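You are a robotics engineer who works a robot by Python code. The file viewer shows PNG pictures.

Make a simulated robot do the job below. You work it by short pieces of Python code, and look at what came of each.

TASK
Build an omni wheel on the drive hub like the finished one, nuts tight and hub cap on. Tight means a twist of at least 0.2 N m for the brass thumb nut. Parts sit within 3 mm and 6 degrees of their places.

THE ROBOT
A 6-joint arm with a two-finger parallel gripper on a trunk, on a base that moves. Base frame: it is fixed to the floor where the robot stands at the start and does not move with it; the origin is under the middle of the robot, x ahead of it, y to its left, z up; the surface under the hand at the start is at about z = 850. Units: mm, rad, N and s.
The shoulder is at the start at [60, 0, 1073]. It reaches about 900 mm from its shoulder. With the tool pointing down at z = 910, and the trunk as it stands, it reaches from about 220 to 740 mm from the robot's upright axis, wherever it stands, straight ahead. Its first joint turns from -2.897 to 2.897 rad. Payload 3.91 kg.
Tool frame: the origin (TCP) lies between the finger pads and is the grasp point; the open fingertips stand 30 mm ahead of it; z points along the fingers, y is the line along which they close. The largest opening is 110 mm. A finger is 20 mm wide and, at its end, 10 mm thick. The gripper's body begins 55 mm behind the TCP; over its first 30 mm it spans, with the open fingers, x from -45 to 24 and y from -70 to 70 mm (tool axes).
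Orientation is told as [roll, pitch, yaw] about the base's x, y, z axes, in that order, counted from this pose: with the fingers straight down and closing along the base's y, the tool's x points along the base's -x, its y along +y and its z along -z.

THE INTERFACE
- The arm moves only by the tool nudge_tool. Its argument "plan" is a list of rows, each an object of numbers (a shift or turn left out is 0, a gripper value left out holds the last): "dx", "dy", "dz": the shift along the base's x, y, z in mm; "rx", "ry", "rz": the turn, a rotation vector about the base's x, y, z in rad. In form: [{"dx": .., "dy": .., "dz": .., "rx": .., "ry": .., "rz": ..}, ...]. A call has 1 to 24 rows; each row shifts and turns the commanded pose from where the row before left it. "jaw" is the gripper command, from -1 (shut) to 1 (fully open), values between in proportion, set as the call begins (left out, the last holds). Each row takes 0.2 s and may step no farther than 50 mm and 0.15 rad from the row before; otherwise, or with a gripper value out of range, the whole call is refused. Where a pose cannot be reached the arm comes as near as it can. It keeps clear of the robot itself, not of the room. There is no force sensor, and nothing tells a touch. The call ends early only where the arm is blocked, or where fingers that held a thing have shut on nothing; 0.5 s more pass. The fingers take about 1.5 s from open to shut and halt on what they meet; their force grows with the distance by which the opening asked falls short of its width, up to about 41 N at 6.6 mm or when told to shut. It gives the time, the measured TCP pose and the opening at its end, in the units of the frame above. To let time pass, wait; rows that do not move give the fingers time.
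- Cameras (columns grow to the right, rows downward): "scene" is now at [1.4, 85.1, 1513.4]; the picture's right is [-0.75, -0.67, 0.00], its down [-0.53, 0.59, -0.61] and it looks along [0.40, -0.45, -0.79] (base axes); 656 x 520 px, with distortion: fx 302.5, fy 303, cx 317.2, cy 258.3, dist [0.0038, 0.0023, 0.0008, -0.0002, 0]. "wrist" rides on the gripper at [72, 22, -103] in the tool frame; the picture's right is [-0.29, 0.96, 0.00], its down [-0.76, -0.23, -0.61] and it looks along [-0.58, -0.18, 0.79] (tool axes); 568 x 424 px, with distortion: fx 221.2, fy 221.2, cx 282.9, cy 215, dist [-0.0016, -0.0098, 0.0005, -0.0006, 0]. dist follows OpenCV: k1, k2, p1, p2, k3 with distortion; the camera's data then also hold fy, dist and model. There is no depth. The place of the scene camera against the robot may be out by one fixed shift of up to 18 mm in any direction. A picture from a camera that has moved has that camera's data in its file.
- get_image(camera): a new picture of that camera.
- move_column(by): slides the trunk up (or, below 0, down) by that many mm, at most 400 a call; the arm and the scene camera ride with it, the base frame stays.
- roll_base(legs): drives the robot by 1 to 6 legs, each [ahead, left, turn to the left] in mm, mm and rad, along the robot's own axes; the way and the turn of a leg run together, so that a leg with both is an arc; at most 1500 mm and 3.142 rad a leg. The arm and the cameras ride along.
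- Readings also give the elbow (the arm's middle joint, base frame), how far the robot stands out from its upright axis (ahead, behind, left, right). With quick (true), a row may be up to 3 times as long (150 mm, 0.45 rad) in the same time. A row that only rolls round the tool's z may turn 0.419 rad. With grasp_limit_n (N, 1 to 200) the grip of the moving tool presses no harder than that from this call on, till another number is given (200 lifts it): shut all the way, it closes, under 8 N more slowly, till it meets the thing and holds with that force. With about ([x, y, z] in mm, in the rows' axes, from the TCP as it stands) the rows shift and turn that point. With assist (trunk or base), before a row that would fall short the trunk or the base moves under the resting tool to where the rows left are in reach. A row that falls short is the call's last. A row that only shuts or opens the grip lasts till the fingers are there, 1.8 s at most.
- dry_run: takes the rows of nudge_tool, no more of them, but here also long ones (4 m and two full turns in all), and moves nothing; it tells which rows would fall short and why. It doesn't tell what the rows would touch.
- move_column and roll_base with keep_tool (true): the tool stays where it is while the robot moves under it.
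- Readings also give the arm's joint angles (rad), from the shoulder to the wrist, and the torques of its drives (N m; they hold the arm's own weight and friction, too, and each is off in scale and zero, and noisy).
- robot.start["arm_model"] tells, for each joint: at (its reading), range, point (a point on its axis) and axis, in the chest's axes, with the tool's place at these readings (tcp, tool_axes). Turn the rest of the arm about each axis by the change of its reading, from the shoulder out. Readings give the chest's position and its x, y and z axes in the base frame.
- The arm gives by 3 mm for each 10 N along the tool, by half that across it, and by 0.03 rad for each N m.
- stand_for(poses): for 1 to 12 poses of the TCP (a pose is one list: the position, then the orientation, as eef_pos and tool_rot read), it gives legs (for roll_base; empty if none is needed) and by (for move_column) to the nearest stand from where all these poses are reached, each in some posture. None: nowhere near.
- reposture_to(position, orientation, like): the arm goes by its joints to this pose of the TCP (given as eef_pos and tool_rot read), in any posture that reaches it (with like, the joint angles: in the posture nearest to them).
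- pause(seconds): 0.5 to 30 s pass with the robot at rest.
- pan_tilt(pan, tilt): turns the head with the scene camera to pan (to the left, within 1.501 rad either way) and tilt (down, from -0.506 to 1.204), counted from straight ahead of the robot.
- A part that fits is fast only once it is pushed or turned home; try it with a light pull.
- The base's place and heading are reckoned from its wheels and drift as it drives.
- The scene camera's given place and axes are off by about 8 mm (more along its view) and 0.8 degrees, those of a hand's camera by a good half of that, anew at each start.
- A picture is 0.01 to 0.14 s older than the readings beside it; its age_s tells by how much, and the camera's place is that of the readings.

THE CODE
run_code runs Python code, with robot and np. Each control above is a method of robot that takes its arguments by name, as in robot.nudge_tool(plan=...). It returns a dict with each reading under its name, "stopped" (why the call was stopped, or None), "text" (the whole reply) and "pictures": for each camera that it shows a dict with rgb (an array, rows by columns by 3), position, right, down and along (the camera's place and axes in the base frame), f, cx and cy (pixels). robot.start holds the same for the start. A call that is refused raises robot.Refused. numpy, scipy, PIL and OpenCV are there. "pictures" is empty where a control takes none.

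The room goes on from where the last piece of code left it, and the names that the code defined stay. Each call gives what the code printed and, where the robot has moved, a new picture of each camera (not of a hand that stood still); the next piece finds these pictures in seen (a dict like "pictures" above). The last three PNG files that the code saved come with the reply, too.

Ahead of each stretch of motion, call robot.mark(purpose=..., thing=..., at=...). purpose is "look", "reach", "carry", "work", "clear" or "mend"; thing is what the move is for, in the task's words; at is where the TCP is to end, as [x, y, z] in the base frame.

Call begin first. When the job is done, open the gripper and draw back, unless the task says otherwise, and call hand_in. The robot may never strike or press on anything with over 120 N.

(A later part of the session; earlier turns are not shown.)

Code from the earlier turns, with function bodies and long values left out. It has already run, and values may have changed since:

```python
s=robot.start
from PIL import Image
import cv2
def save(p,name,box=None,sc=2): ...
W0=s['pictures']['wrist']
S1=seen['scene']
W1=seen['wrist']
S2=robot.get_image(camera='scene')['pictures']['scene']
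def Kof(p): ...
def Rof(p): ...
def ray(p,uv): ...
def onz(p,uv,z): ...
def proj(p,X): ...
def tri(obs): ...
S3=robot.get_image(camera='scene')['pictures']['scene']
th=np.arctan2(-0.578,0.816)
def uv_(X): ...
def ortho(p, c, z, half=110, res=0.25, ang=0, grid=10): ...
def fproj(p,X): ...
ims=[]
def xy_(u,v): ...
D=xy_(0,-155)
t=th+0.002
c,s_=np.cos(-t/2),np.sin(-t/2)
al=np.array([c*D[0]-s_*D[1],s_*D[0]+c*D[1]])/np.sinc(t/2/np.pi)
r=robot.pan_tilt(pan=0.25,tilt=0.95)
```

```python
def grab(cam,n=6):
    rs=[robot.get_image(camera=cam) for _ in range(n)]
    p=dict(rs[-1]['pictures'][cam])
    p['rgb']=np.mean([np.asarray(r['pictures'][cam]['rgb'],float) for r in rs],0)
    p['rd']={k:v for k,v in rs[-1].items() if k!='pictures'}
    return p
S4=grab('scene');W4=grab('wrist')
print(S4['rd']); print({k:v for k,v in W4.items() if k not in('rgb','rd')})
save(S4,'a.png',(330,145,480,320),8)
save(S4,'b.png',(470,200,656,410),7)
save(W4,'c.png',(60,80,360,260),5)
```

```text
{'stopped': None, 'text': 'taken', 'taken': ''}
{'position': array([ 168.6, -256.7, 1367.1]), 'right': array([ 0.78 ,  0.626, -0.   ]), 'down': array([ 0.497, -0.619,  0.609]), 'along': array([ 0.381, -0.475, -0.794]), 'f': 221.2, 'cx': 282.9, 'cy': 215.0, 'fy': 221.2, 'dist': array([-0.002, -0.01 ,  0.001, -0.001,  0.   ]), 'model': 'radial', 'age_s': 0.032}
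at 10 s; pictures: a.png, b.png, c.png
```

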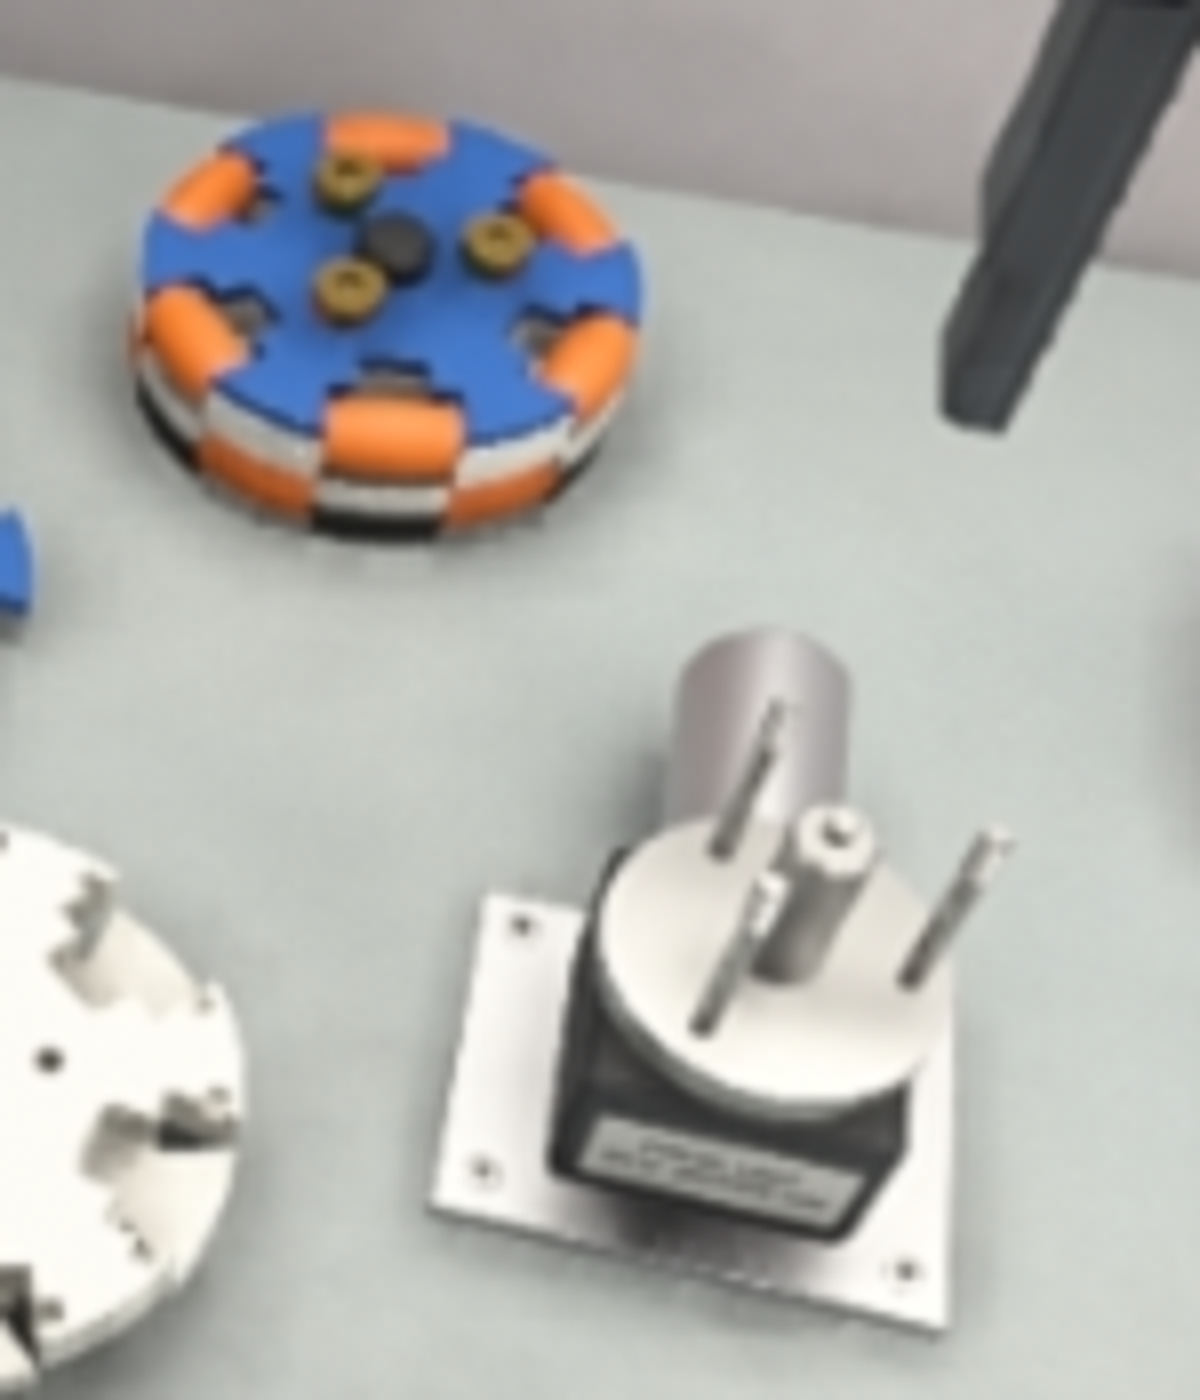

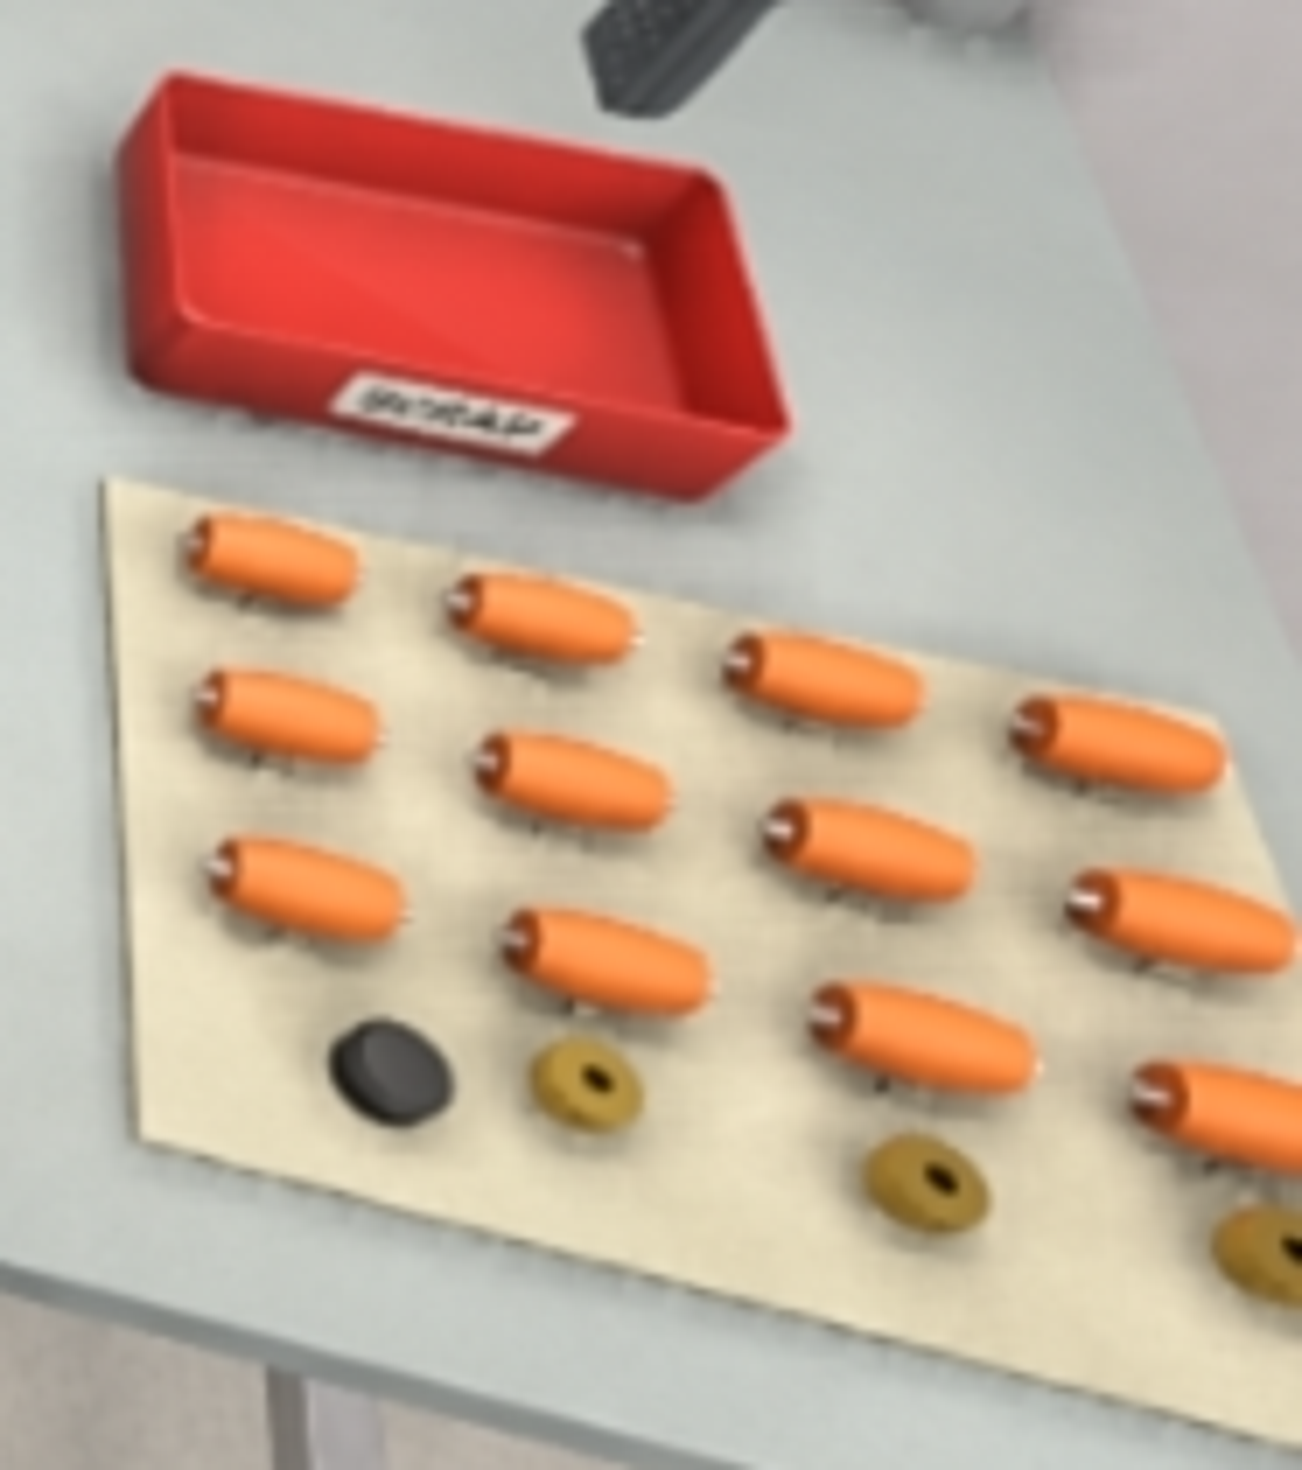

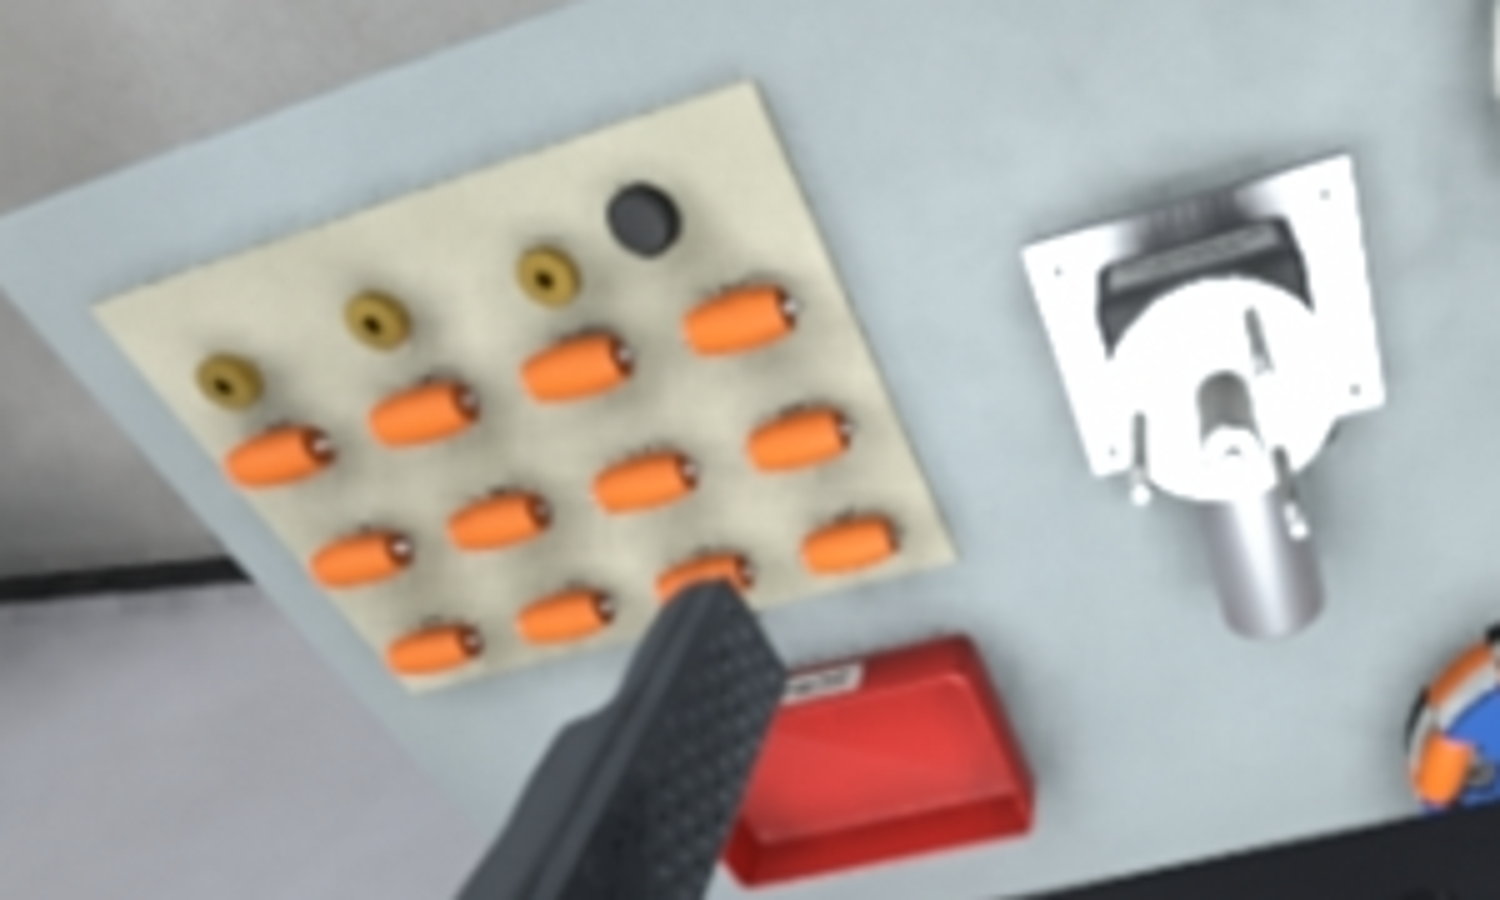

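```python
np.set_printoptions(precision=4,suppress=True,linewidth=150)
for p in (W0,W1,W4,seen['wrist']): print(p['position'],p['right'],p['down'],p['along'])
for p in (S4,seen['scene']): print(p['position'],p['right'],p['down'],p['along'])
from scipy.spatial.transform import Rotation as Rot
from scipy.optimize import least_squares
from scipy import ndimage as ndi
R0=np.diag([-1.,1,-1])
def Rtool(rpy): return Rot.from_euler('xyz',rpy).as_matrix()@R0
Rt=Rtool(s['tool_rot']);print(Rof(W0)@Rt)
Rt4=Rtool(r['tool_rot']);print(Rof(W4)@Rt4, r['tool_rot'],r['eef_pos'])
def overlay(p,pts,box,sc,name,lines=None,gain=1,gamma=1):
    a=np.clip(255*(np.asarray(p['rgb'],float)*gain/255)**gamma,0,255).astype(np.uint8)
    im=np.array(Image.fromarray(a).crop(box).resize((int((box[2]-box[0])*sc),int((box[3]-box[1])*sc)),Image.BICUBIC))
    f=lambda uv:(int(round(((uv[0]-box[0]+.5)*sc-.5)*16)),int(round(((uv[1]-box[1]+.5)*sc-.5)*16)))
    for uv in pts:
        if np.all(np.abs(uv)<3000): cv2.circle(im,f(uv),24,(255,0,0),-1,cv2.LINE_AA,4)
    for L in lines or []:
        for a_,b_ in zip(L[:-1],L[1:]):
            if np.all(np.abs(a_)<3000) and np.all(np.abs(b_)<3000): cv2.line(im,f(a_),f(b_),(0,255,0),1,cv2.LINE_AA,4)
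    if name: Image.fromarray(im).save(name)
    return im
tips=np.array([[x,sy*y,30] for sy in(-1,1) for y in (55,65) for x in(-10,10)],float)
uv=proj(W0,tips@Rt.T+np.array(s['eef_pos']));print(uv)
overlay(W4,uv,(130,180,240,300),10,'a.png',gamma=0.6)
overlay(W4,uv,(350,130,470,240),10,'b.png',gamma=0.6)
uv=proj(S4,tips@Rt4.T+np.array(r['eef_pos']))
overlay(S4,uv,(430,60,656,230),6,'c.png',gamma=0.6)
```

```text
[ 285.2   45.1 1368.6] [0.2901 0.957  0.0002] [ 0.7595 -0.2303  0.6083] [ 0.5823 -0.1763 -0.7937]
[ 285.2   45.2 1368.6] [0.2901 0.957  0.0002] [ 0.7595 -0.2303  0.6083] [ 0.5822 -0.1763 -0.7937]
[ 168.6 -256.7 1367.1] [ 0.7799  0.6259 -0.0003] [ 0.4969 -0.6187  0.6085] [ 0.3807 -0.4747 -0.7937]
[ 168.6 -256.7 1367.1] [ 0.7799  0.6259 -0.0003] [ 0.4969 -0.6187  0.6085] [ 0.3807 -0.4747 -0.7937]
[  29.2   -2.1 1510.8] [-0.3449 -0.9386  0.0004] [-0.7623  0.2798 -0.5836] [ 0.5476 -0.2016 -0.8121]
[  29.2   -2.1 1510.8] [-0.3449 -0.9386  0.0004] [-0.7623  0.2798 -0.5836] [ 0.5476 -0.2016 -0.8121]
[[-0.2901  0.957   0.0001]
 [-0.7601 -0.2303 -0.6076]
 [-0.5814 -0.1763  0.7943]]
[[-0.2902  0.957   0.0006]
 [-0.7601 -0.2301 -0.6077]
 [-0.5814 -0.1768  0.7942]] [0.0, -0.001, -0.6] [215.8, -314.9, 1265.5]
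[[217.616  213.1988]
 [204.5023 191.4636]
 [205.7698 216.2363]
 [191.9357 194.9708]
 [366.4332 175.1172]
 [364.1165 147.0919]
 [381.8581 171.1804]
 [380.8268 142.4725]]
at 10 s; pictures: a.png, b.png, c.png
```

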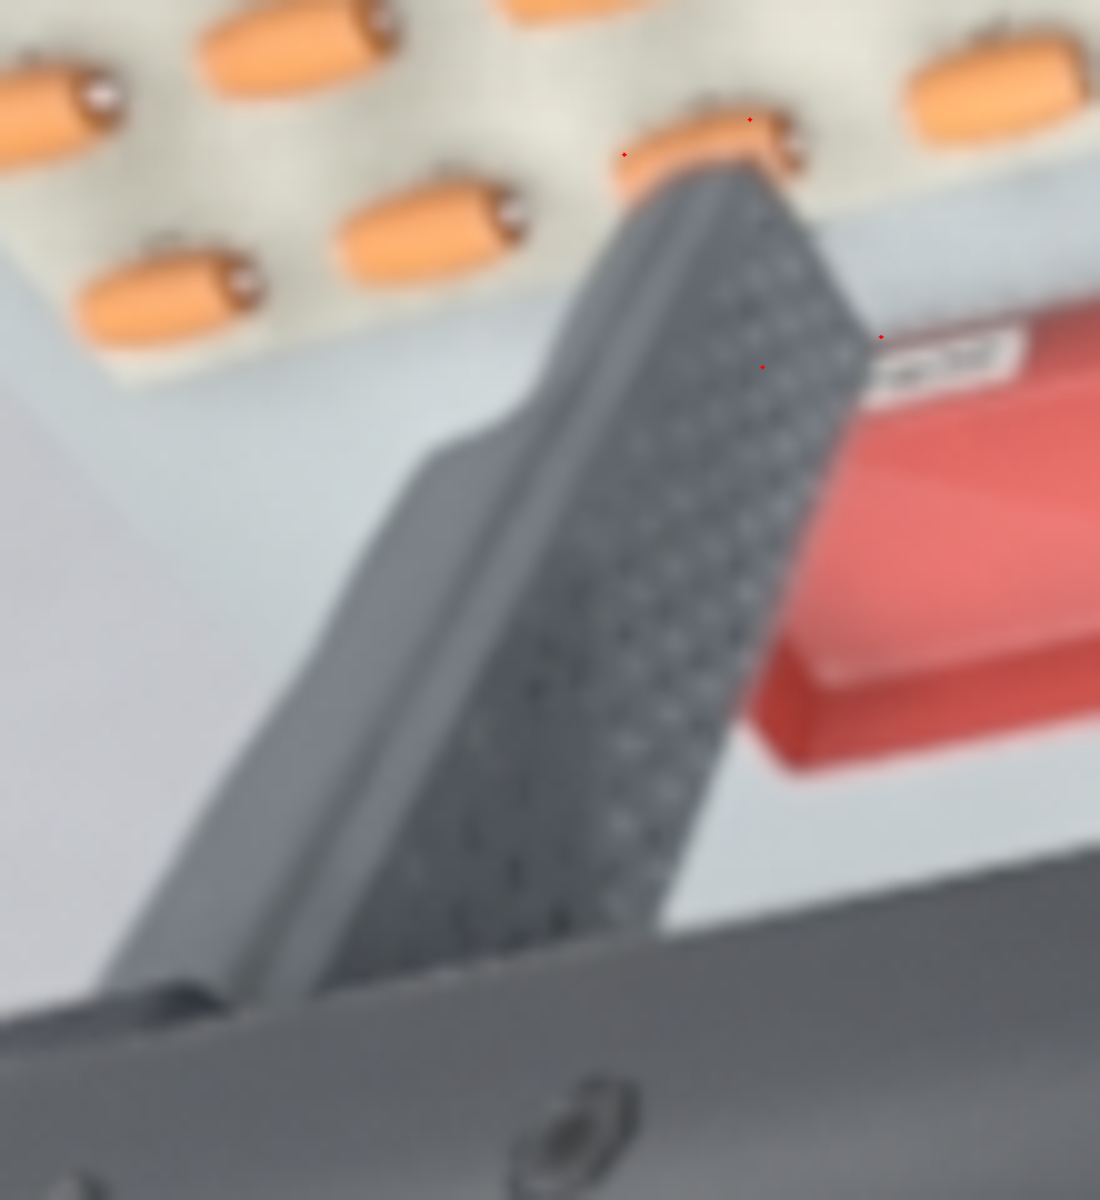

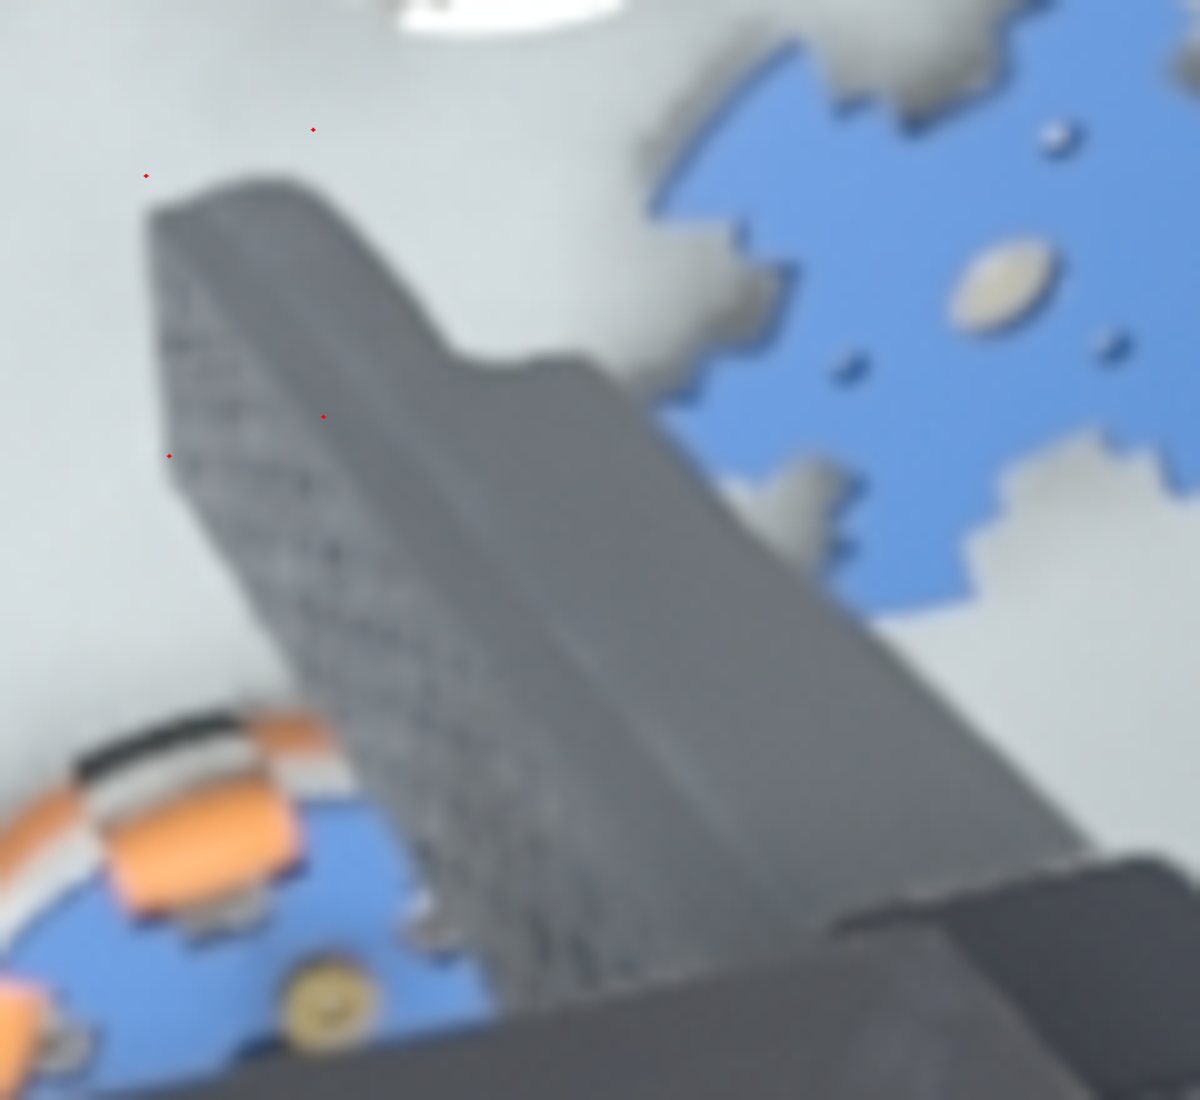

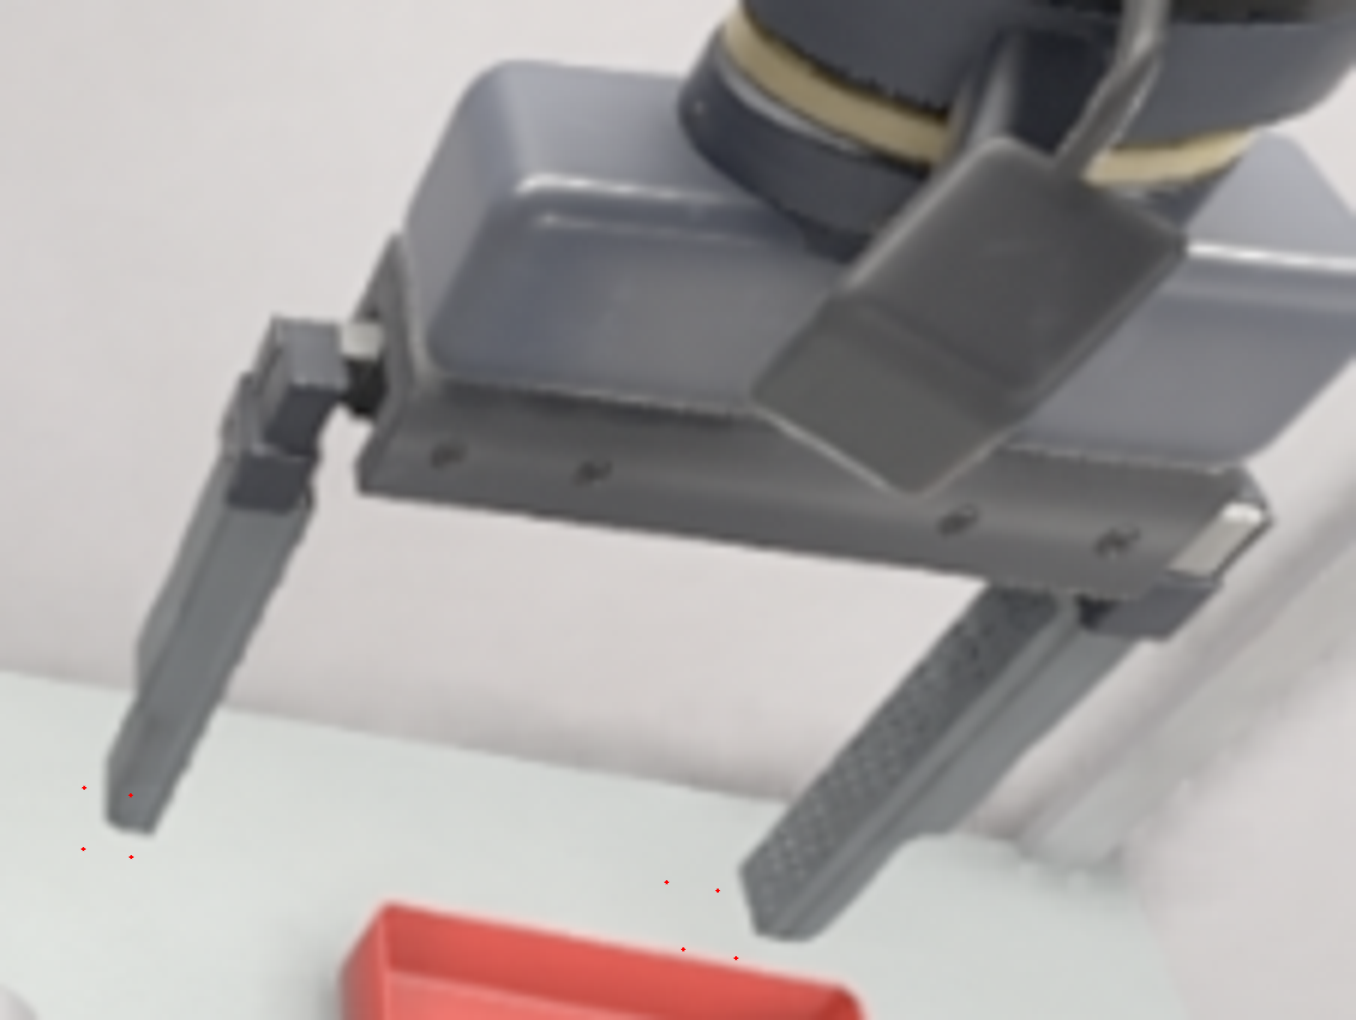

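```python
def Rz(a): return Rot.from_rotvec([0,0,a]).as_matrix()
RW=Rz(th)   # work frame (u toward table, v left) -> base
def towork(p):
    q=dict(p)
    for k in('position','right','down','along'): q[k]=RW.T@np.array(p[k],float)
    return q
S4w,W4w=towork(S4),towork(W4)
for n,a,b in [('shaft',(835,835),(1235,455)),('studR tip',(997,840),(1141,493)),('studR base',(908,980),(1141,418)),('studN base',(701,1030),(1250,312)),('screw',(483,1168),(1325,192)),('screw',(906,1270),(1058,271))]:
    print(n,tri([(S4w,(330+a[0]/8-.5,145+a[1]/8-.5)),(W4w,(60+b[0]/5-.5,80+b[1]/5-.5))]))
for n,a,b in [('black',(238,262),(529,53)),('white',(320,278),(411,83)),('blue',(301,217),(450.5,158.5))]:
    print(n,tri([(S4w,a),(W4w,b)]), onz(W4w,b,880))
print(RW.T@np.array(r['eef_pos']), r['tool_rot'][2]-th)
print(robot.dry_run(plan=[{'dx':300,'dy':340,'dz':-330,'rz':0.33}])['text'])
```

```text
shaft (array([ 470.1657, -121.5125,  998.9501]), [array([-0.5, -0.5]), array([-0.7, -0.3])])
studR tip (array([ 468.1852, -157.56  , 1012.5368]), [array([-0.9, -0.8]), array([-1.2, -0.4])])
studR base (array([ 470.139 , -157.0899,  945.0433]), [array([-0.9, -0.8]), array([-1.2, -0.4])])
studN base (array([ 442.9307, -104.4692,  937.3687]), [array([-0.5, -0.5]), array([-0.8, -0.3])])
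screw (array([429.1081, -60.3451, 861.1575]), [array([-0.2, -0.2]), array([-0.3, -0.1])])
screw (array([ 428.2226, -183.8995,  861.6497]), [array([-1.3, -0.9]), array([-1.5, -0.3])])
black (array([413.6599, 337.0025, 858.4011]), [array([-0.3, -0.7]), array([-0.9, -0.6])]) [409.7125 319.9932 880.    ]
white (array([407.6125, 110.6056, 877.5857]), [array([0.2, 0.4]), array([0.5, 0.3])]) [406.2134 108.4703 880.    ]
blue (array([606.0142, 220.7988, 860.6003]), [array([0.1, 0.4]), array([0.4, 0.4])]) [592.4797 206.9086 880.    ]
[ 358.1157 -132.23   1265.5   ] 0.016296937396071298
every row is in reach
at 10 s; pictures: scene, wrist
```

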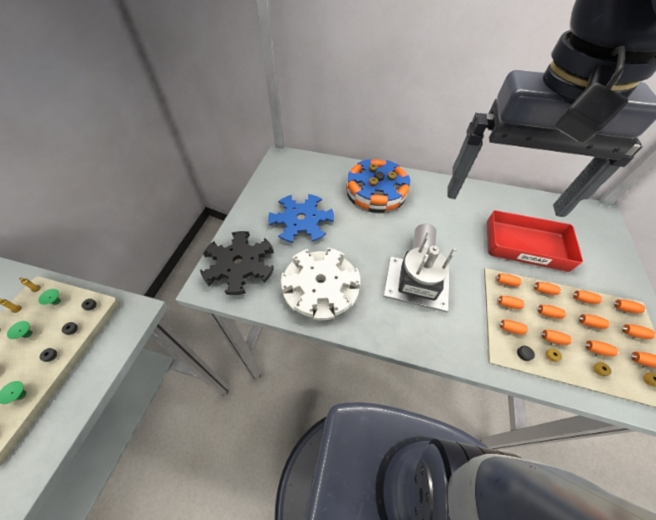

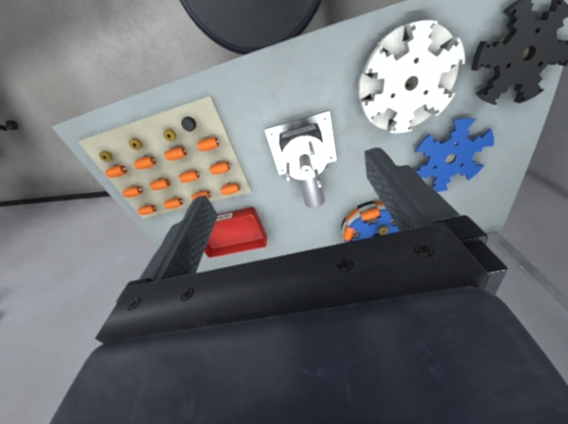

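```python
deg=np.pi/180
CP=np.array([358.0,-132.2,1265.0]);CY=0.0150
LOG=[];last=r
def mark(purpose,thing,p): robot.mark(purpose=purpose,thing=thing,at=[float(round(x,1)) for x in RW@np.array(p[:3],float)])
def plan_rows(wps,smooth=True):
    # wps: (u,v,z,yaw_deg or None, step mm/row)
    cur=np.r_[CP,CY];steps=[]
    for w in wps:
        y=cur[3] if w[3] is None else w[3]*deg
        nx=np.r_[w[:3],y].astype(float);d=nx-cur
        sp=w[4] if len(w)>4 else 45
        n=max(1,int(np.ceil(max(np.linalg.norm(d[:3])/sp,abs(d[3])/0.145))))
        steps+=[d/n]*n;cur=nx
    steps=np.array(steps)
    if smooth and len(steps)>1:
        steps=np.stack([np.convolve(steps[:,i],[.25,.5,.25] if len(steps)>3 else [.5,.5]) for i in range(4)],1)
    return steps
def send(steps,**kw):
    global CP,CY,last
    for i in range(0,len(steps),24):
        ch=steps[i:i+24];rows=[]
        for d in ch:
            b=RW@d[:3];row={'dx':float(b[0]),'dy':float(b[1]),'dz':float(b[2]),'rz':float(d[3])}
            if len(d)>4:
                t_=RW@np.r_[d[4:6],0];row['rx']=float(t_[0]);row['ry']=float(t_[1])
            rows.append(row)
        r=robot.nudge_tool(plan=rows,**(kw if i==0 else {}));last=r
        CP=CP+ch[:,:3].sum(0);CY=CY+ch[:,3].sum()
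        LOG.append((CP.copy(),CY,{k:v for k,v in r.items() if k!='pictures'}))
        if r['stopped']:
            print('STOPPED',r['stopped']);status();raise RuntimeError(r['text'])
    status();return r
def status():
    r=last;m=RW.T@np.array(r['eef_pos'])
    print('t',r['time'],'cmd',np.round(CP,1),round(CY/deg,2),'meas-cmd',np.round(m-CP,1),'rp',r['tool_rot'][:2],'dyaw',round(((r['tool_rot'][2]-th-CY+np.pi)%(2*np.pi)-np.pi)/deg,2),'w',r['grip_width'],'q7',r['joint angles'][6],'tq',r['joint torques'])
def go(wps,width=None,smooth=True,**kw):
    if width is not None: kw['jaw']=float(np.clip(width/55-1,-1,1))
    return send(plan_rows(wps,smooth),**kw)
V={}
def snap(name,n=4):
    w=towork(grab('wrist',n));w['rd']={k:v for k,v in last.items() if k!='pictures'};w['cmd']=np.r_[CP,CY]
    w['S']=towork(grab('scene',n))
    V[name]=w;return w
snap('h0')
mark('reach','black plate',(410,320,960))
go([(440,-75,1100,5)])
w=snap('h1')
save(w,'a.png',(130,60,370,260),6)
```

```text
t 12.5 cmd [ 440.  -75. 1100.] 5.0 meas-cmd [-0.4 -2.2  1.2] rp [-0.003, -0.002] dyaw -0.11 w 110.0 q7 0.127 tq [-0.23, -13.92, 0.07, -9.88, -0.01, 0.09, -0.04]
at 12 s; pictures: scene, wrist, a.png
```

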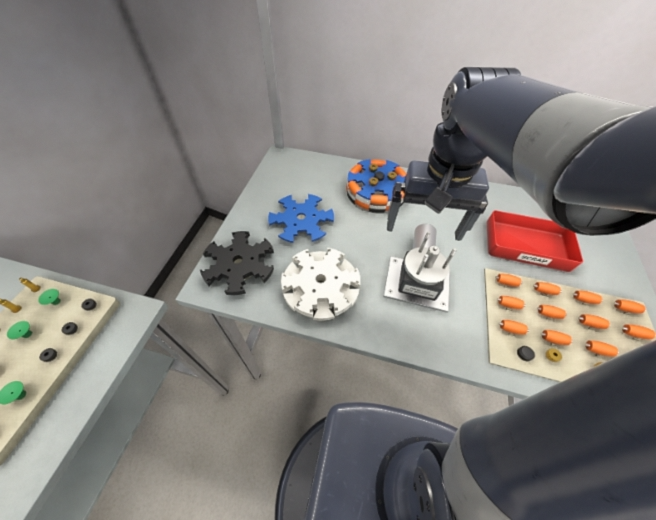

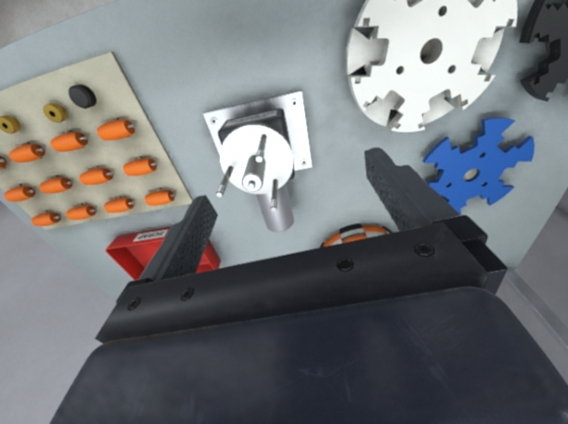

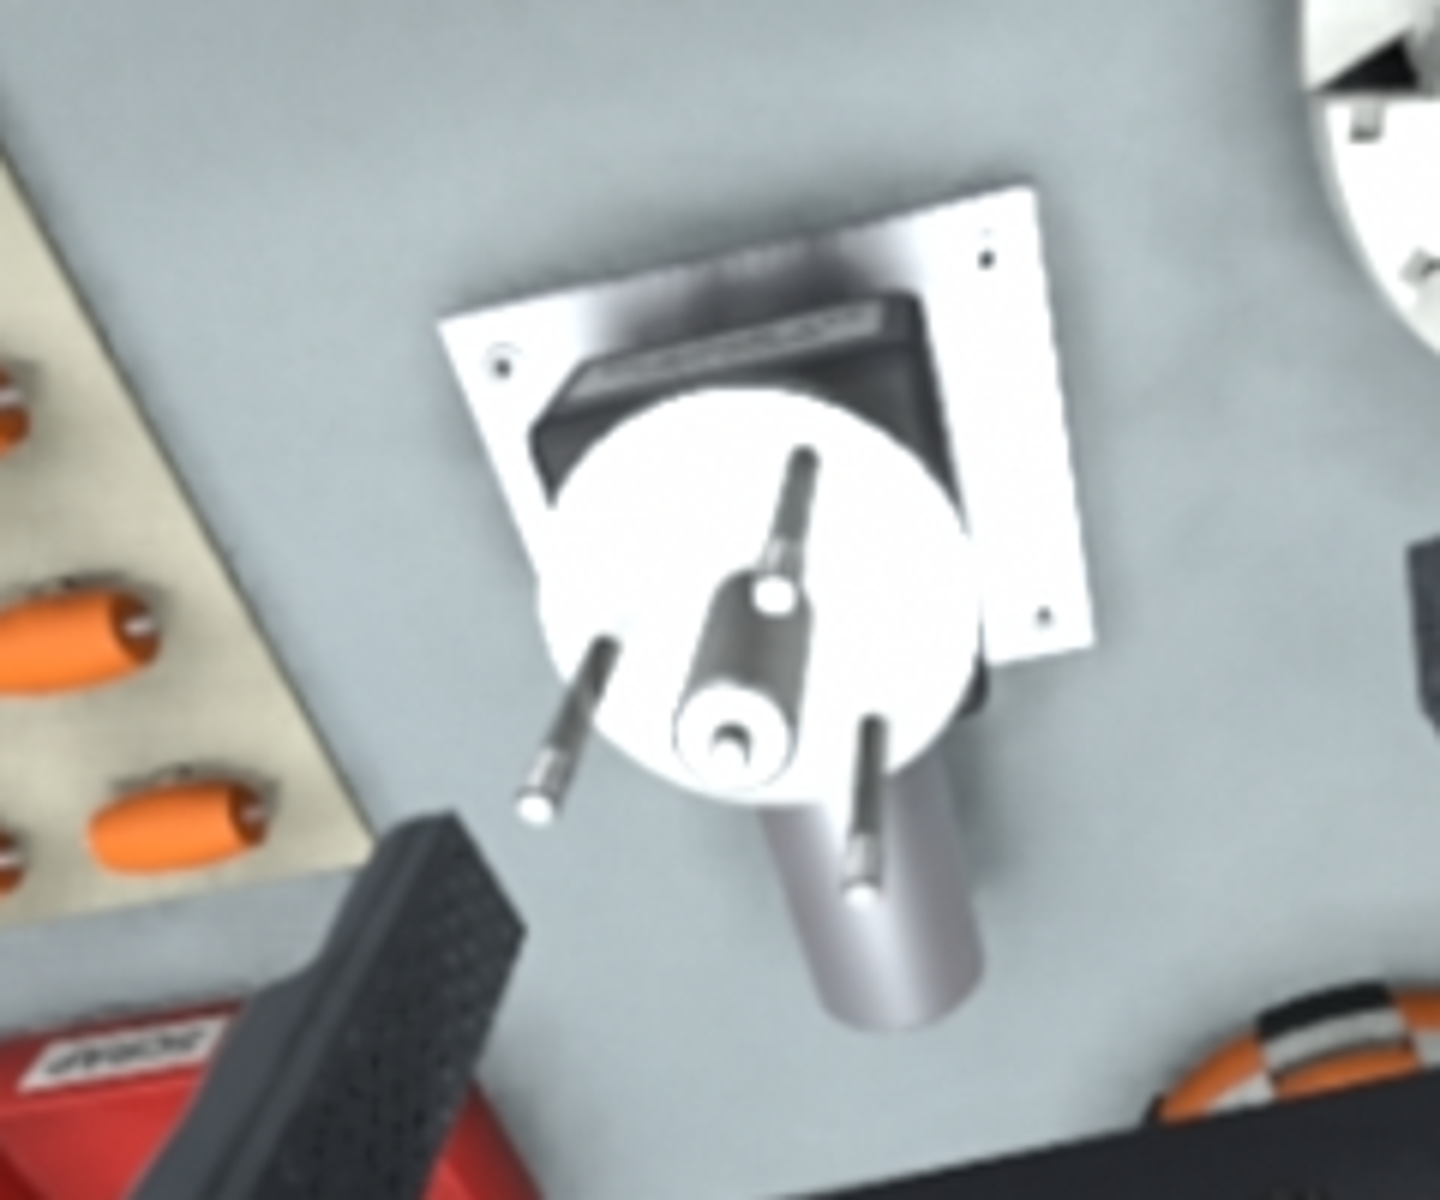

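```python
go([(425,110,1040,12)])
w=snap('h2');save(w,'a.png',(0,0,568,300),3)
go([(410,320,965,19)])
w=snap('h3');save(w,'b.png',(130,0,450,290),5)
```

```text
t 14.2 cmd [ 425.  110. 1040.] 12.0 meas-cmd [-1.7 -1.9  1. ] rp [-0.004, 0.003] dyaw -0.01 w 110.0 q7 0.426 tq [0.85, -20.36, 0.15, -8.86, 0.1, -0.08, -0.09]
t 16.2 cmd [410. 320. 965.] 19.0 meas-cmd [-1.8 -0.7 -1.1] rp [-0.003, -0.002] dyaw 0.33 w 110.0 q7 0.606 tq [0.66, -28.85, 0.09, -9.08, 0.1, -0.06, -0.1]
at 16 s; pictures: scene, wrist, a.png, b.png
```

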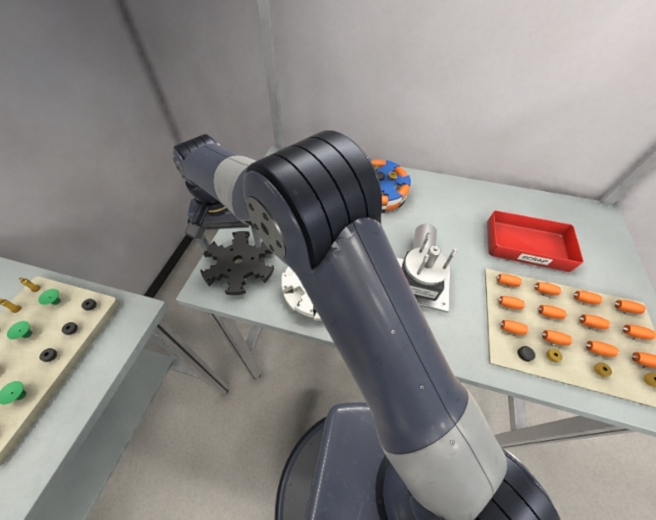

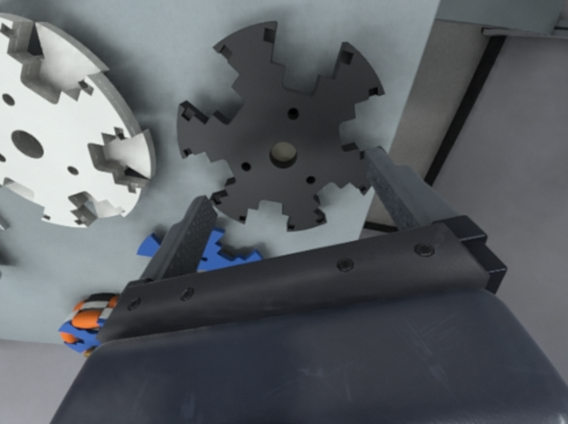

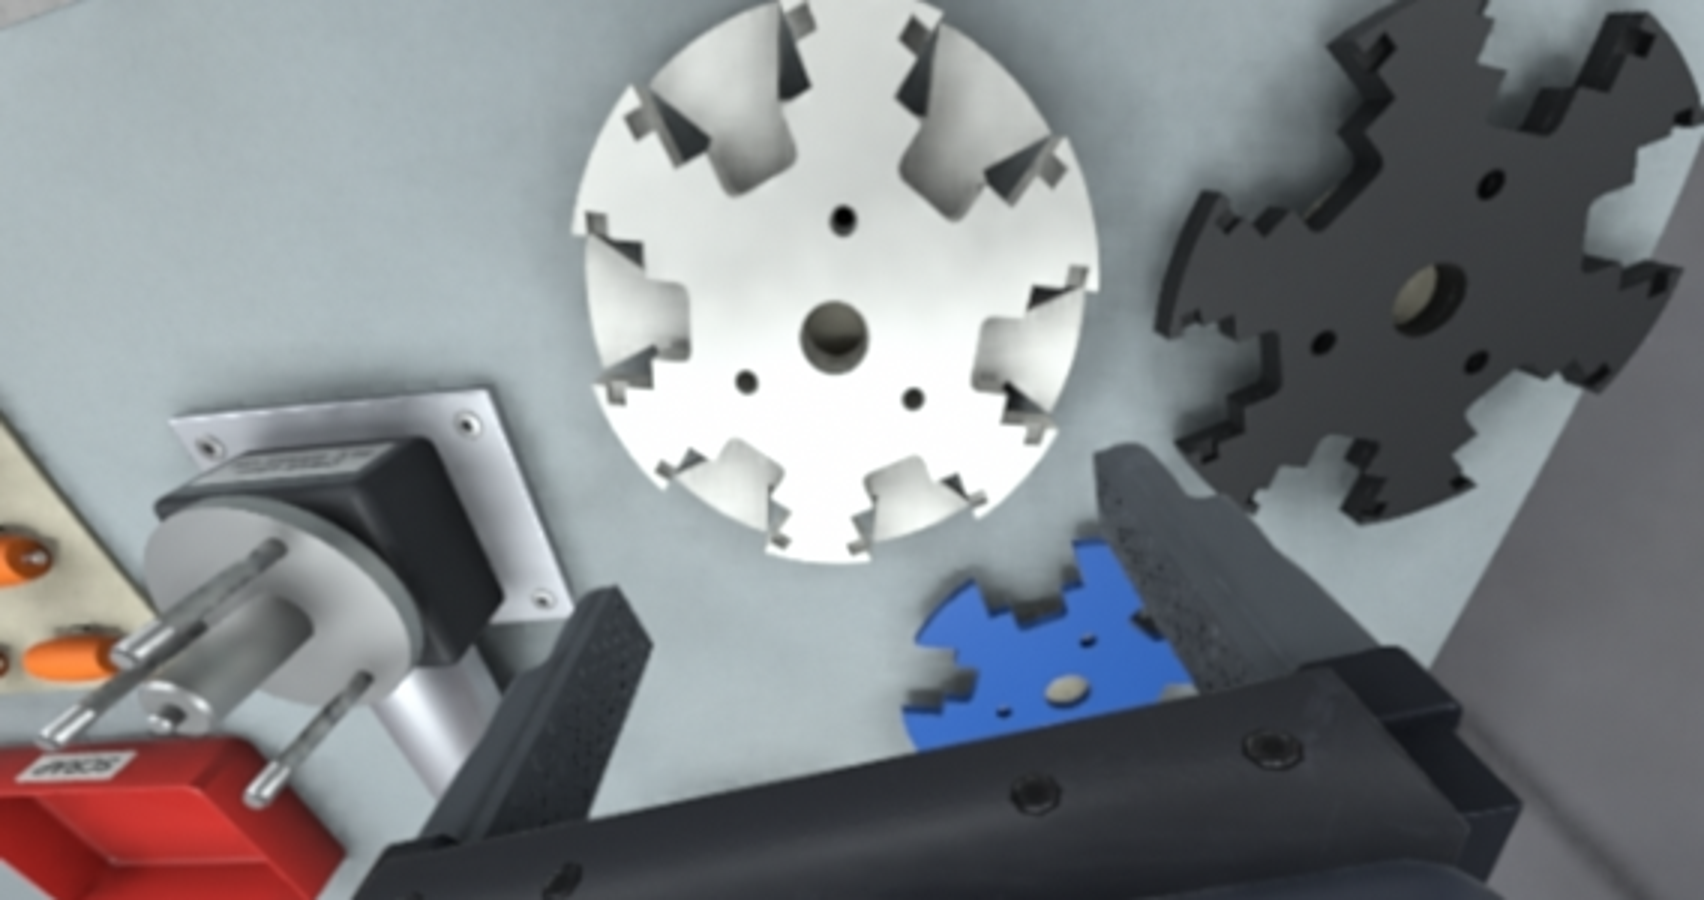

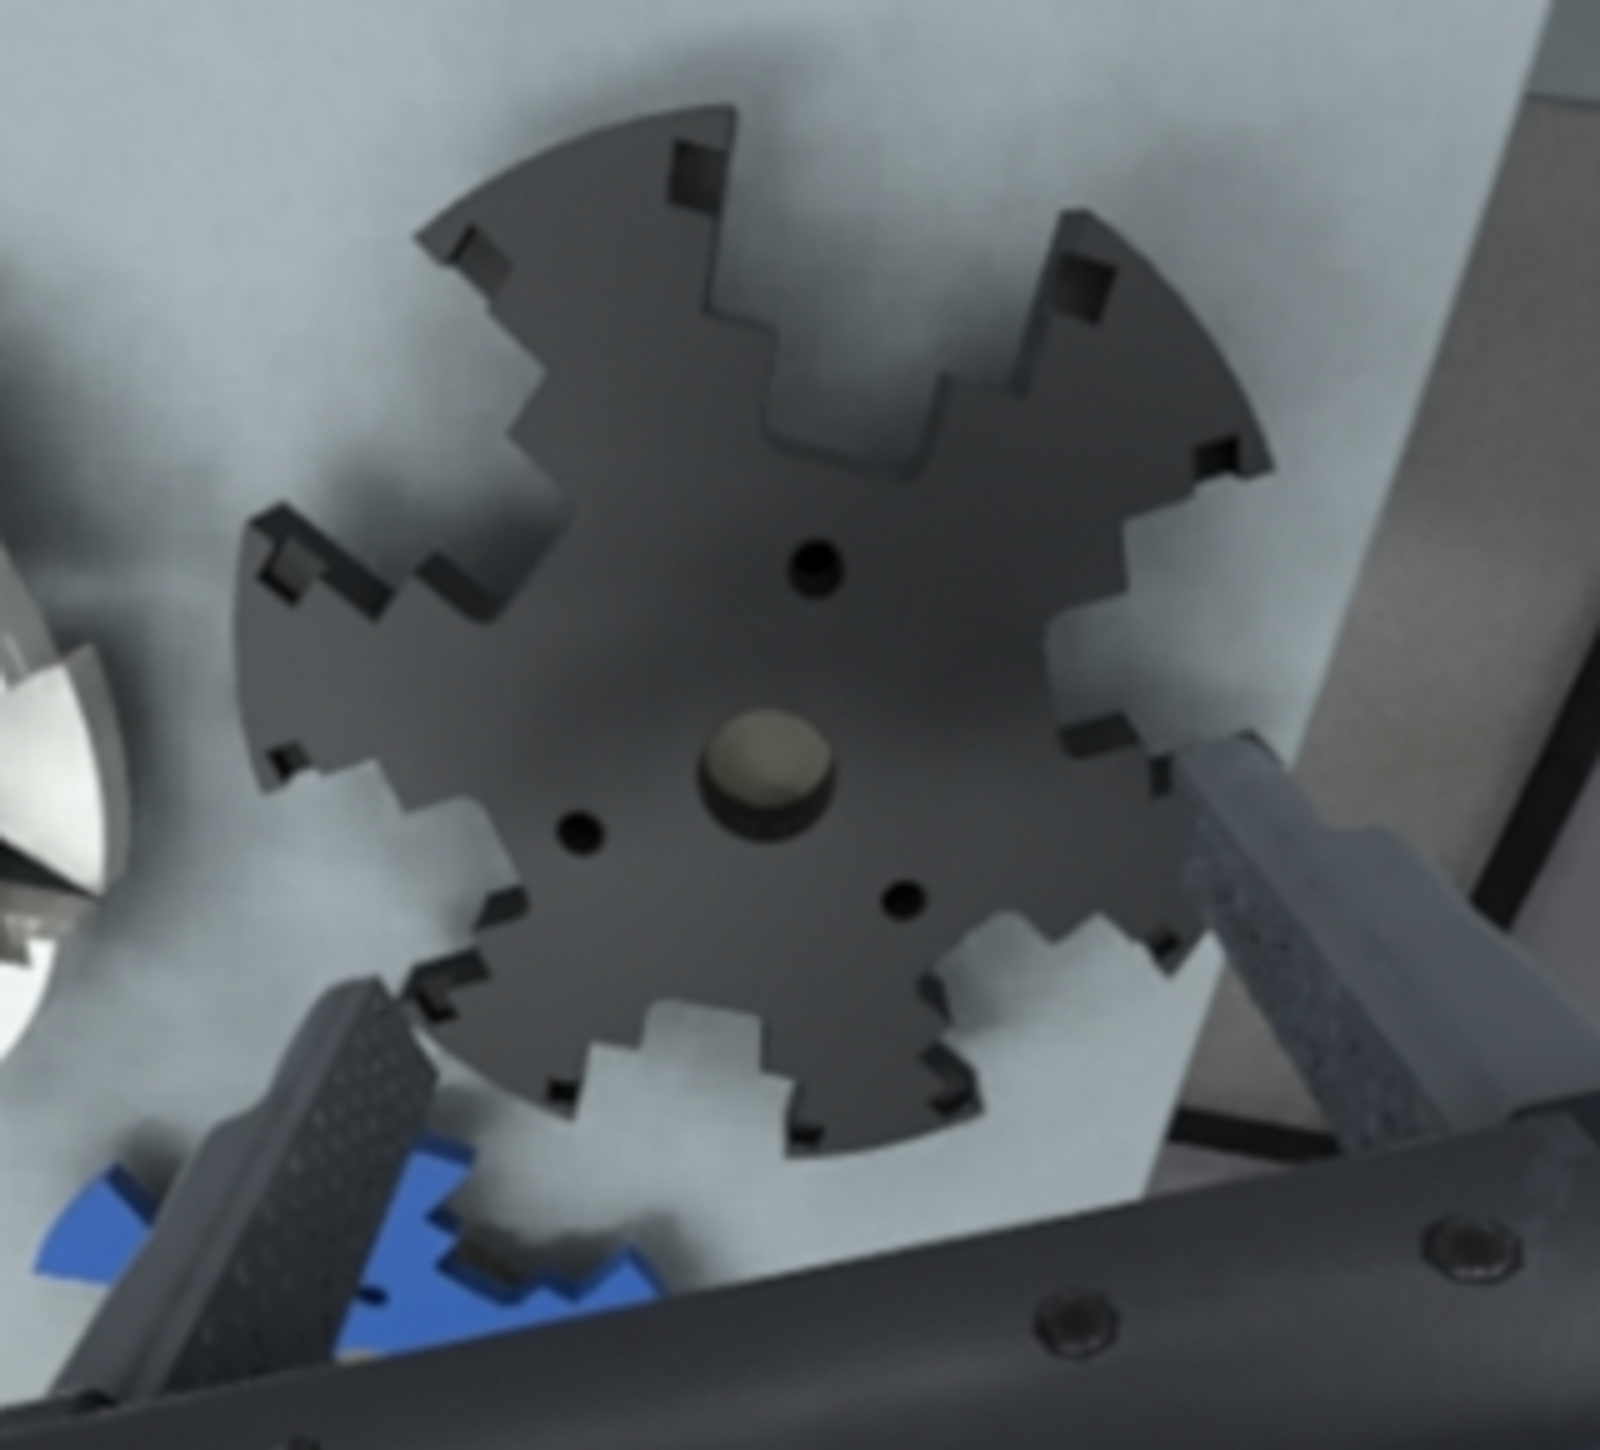

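```python
Rc0=Rot.from_matrix([Rof(V[k])@(RW.T@Rtool(V[k]['rd']['tool_rot'])) for k in V]).mean().as_matrix() # rows: cam axes in tool
print(Rc0)
for k in V:
    Rt=RW.T@Rtool(V[k]['rd']['tool_rot'])
    print(k,Rt.T@(V[k]['position']-RW.T@np.array(V[k]['rd']['eef_pos'])),Rot.from_matrix(Rc0.T@Rof(V[k])@Rt).as_rotvec(), V[k]['rd']['chest position'],V[k]['S']['position'])
def px(x,y,box,sc): return (box[0]+(x+.5)/sc-.5,box[1]+(y+.5)/sc-.5)
b1=(130,60);b2=(0,0);b3=(130,0)
PT={'shaft':{'h0':px(1235,455,(60,80),5),'h1':px(733,737,b1,6),'h2':px(172,712,b2,3)},
'sR':{'h0':px(1141,493,(60,80),5),'h1':px(536,808,b1,6),'h2':px(48,738,b2,3)},
'sN':{'h1':px(774,594,b1,6),'h2':px(125,657,b2,3)},
'sF':{'h1':px(861,891,b1,6),'h2':px(257,797,b2,3)},
'sc1':{'h0':px(1325,192,(60,80),5),'h1':px(987,258,b1,6),'h2':px(467,424,b2,3)},
'sc2':{'h0':px(1058,271,(60,80),5),'h1':px(503,368,b1,6),'h2':px(207,447,b2,3)},
'sc3':{'h0':px(1355,389,(60,80),5),'h1':px(1043,617,b1,6),'h2':px(541,600,b2,3)},
'wc':{'h0':(411,83),'h1':(431,51),'h2':px(834,337,b2,3),'h3':(27.5,144)},
'kc':{'h0':(529,53),'h2':px(1430,299,b2,3),'h3':px(767,775,b3,5)},
'k1':{'h2':px(1491,184,b2,3),'h3':px(816,568,b3,5)},
'k2':{'h2':px(1323,342,b2,3),'h3':px(580,833,b3,5)},
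'k3':{'h2':px(1476,362,b2,3),'h3':px(903,899,b3,5)},
'bc':{'h0':(450.5,158.5),'h1':(471,175),'h2':px(1068,692,b2,3)}}
for n,o in PT.items(): print(n,tri([(V[k],uv) for k,uv in o.items()]))
X,_=tri([(V[k],uv) for k,uv in PT['kc'].items()])
save(ortho(V['h3'],X,X[2],100,0.15,-11*deg),'a.png',None,1)
X,_=tri([(V[k],uv) for k,uv in PT['wc'].items()])
save(ortho(V['h2'],X,X[2],100,0.15,19*deg),'b.png',None,1)
```

```text
[[-0.2894  0.9572 -0.0008]
 [-0.7603 -0.2304 -0.6073]
 [-0.5815 -0.1751  0.7945]]
h0 [  71.7164   21.3834 -101.6718] [-0.0015  0.0001 -0.0008] [-90.9, -131.4, 1072.6] [  25.0418   15.1645 1510.8   ]
h1 [  72.4344   20.6979 -103.3076] [0.0022 0.001  0.0009] [-90.5, -131.5, 1072.6] [  25.5654   15.2903 1510.7   ]
h2 [  71.5881   21.4593 -102.6724] [-0.0003 -0.0006  0.0014] [-91.3, -131.5, 1072.7] [  25.6844   15.9873 1510.7   ]
h3 [  71.7969   20.4606 -104.3057] [-0.0004 -0.0005 -0.0015] [-90.9, -131.0, 1072.7] [  25.7694   16.9053 1510.5   ]
shaft (array([ 477.9354, -120.9621,  985.8245]), [array([-0.2,  0. ]), array([0.5, 0.1]), array([-0.3, -0.1])])
sR (array([ 478.5292, -158.0209,  995.8761]), [array([-0.2,  0.1]), array([ 0.3, -0.7]), array([0. , 0.7])])
sN (array([ 448.0324, -104.2902,  996.2407]), [array([0., 0.]), array([-0., -0.])])
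sF (array([ 510.4815, -104.4827,  995.305 ]), [array([-0., -0.]), array([0., 0.])])
sc1 (array([431.5611, -59.5665, 858.164 ]), [array([-0.1,  0.5]), array([ 0.2, -0.5]), array([-0.1, -0.3])])
sc2 (array([ 431.4633, -181.458 ,  857.9221]), [array([-0.1,  0.2]), array([ 0.1, -0.3]), array([-0. ,  0.1])])
sc3 (array([523.8253, -60.4797, 858.464 ]), [array([-0.1,  0. ]), array([ 0. , -0.5]), array([0.1, 0.5])])
wc (array([404.1597, 104.1597, 889.3292]), [array([-0.1,  0.2]), array([-0.4,  0.1]), array([0.7, 0.5]), array([-1., -1.])])
kc (array([409.177 , 317.8266, 881.622 ]), [array([-0.4,  0. ]), array([0.7, 0.4]), array([-0.1, -0.4])])
k1 (array([374.7583, 324.1434, 880.8798]), [array([-0.1,  0.8]), array([-0.1, -0.9])])
k2 (array([422.0115, 284.1379, 880.2039]), [array([0.1, 0.5]), array([-0.1, -0.7])])
k3 (array([432.7499, 344.6646, 881.0372]), [array([0.1, 0.3]), array([-0.1, -0.4])])
bc (array([598.9716, 213.3125, 869.4543]), [array([-0.2, -0. ]), array([-0. , -0.3]), array([0.3, 0.4])])
at 16 s; pictures: a.png, b.png
```

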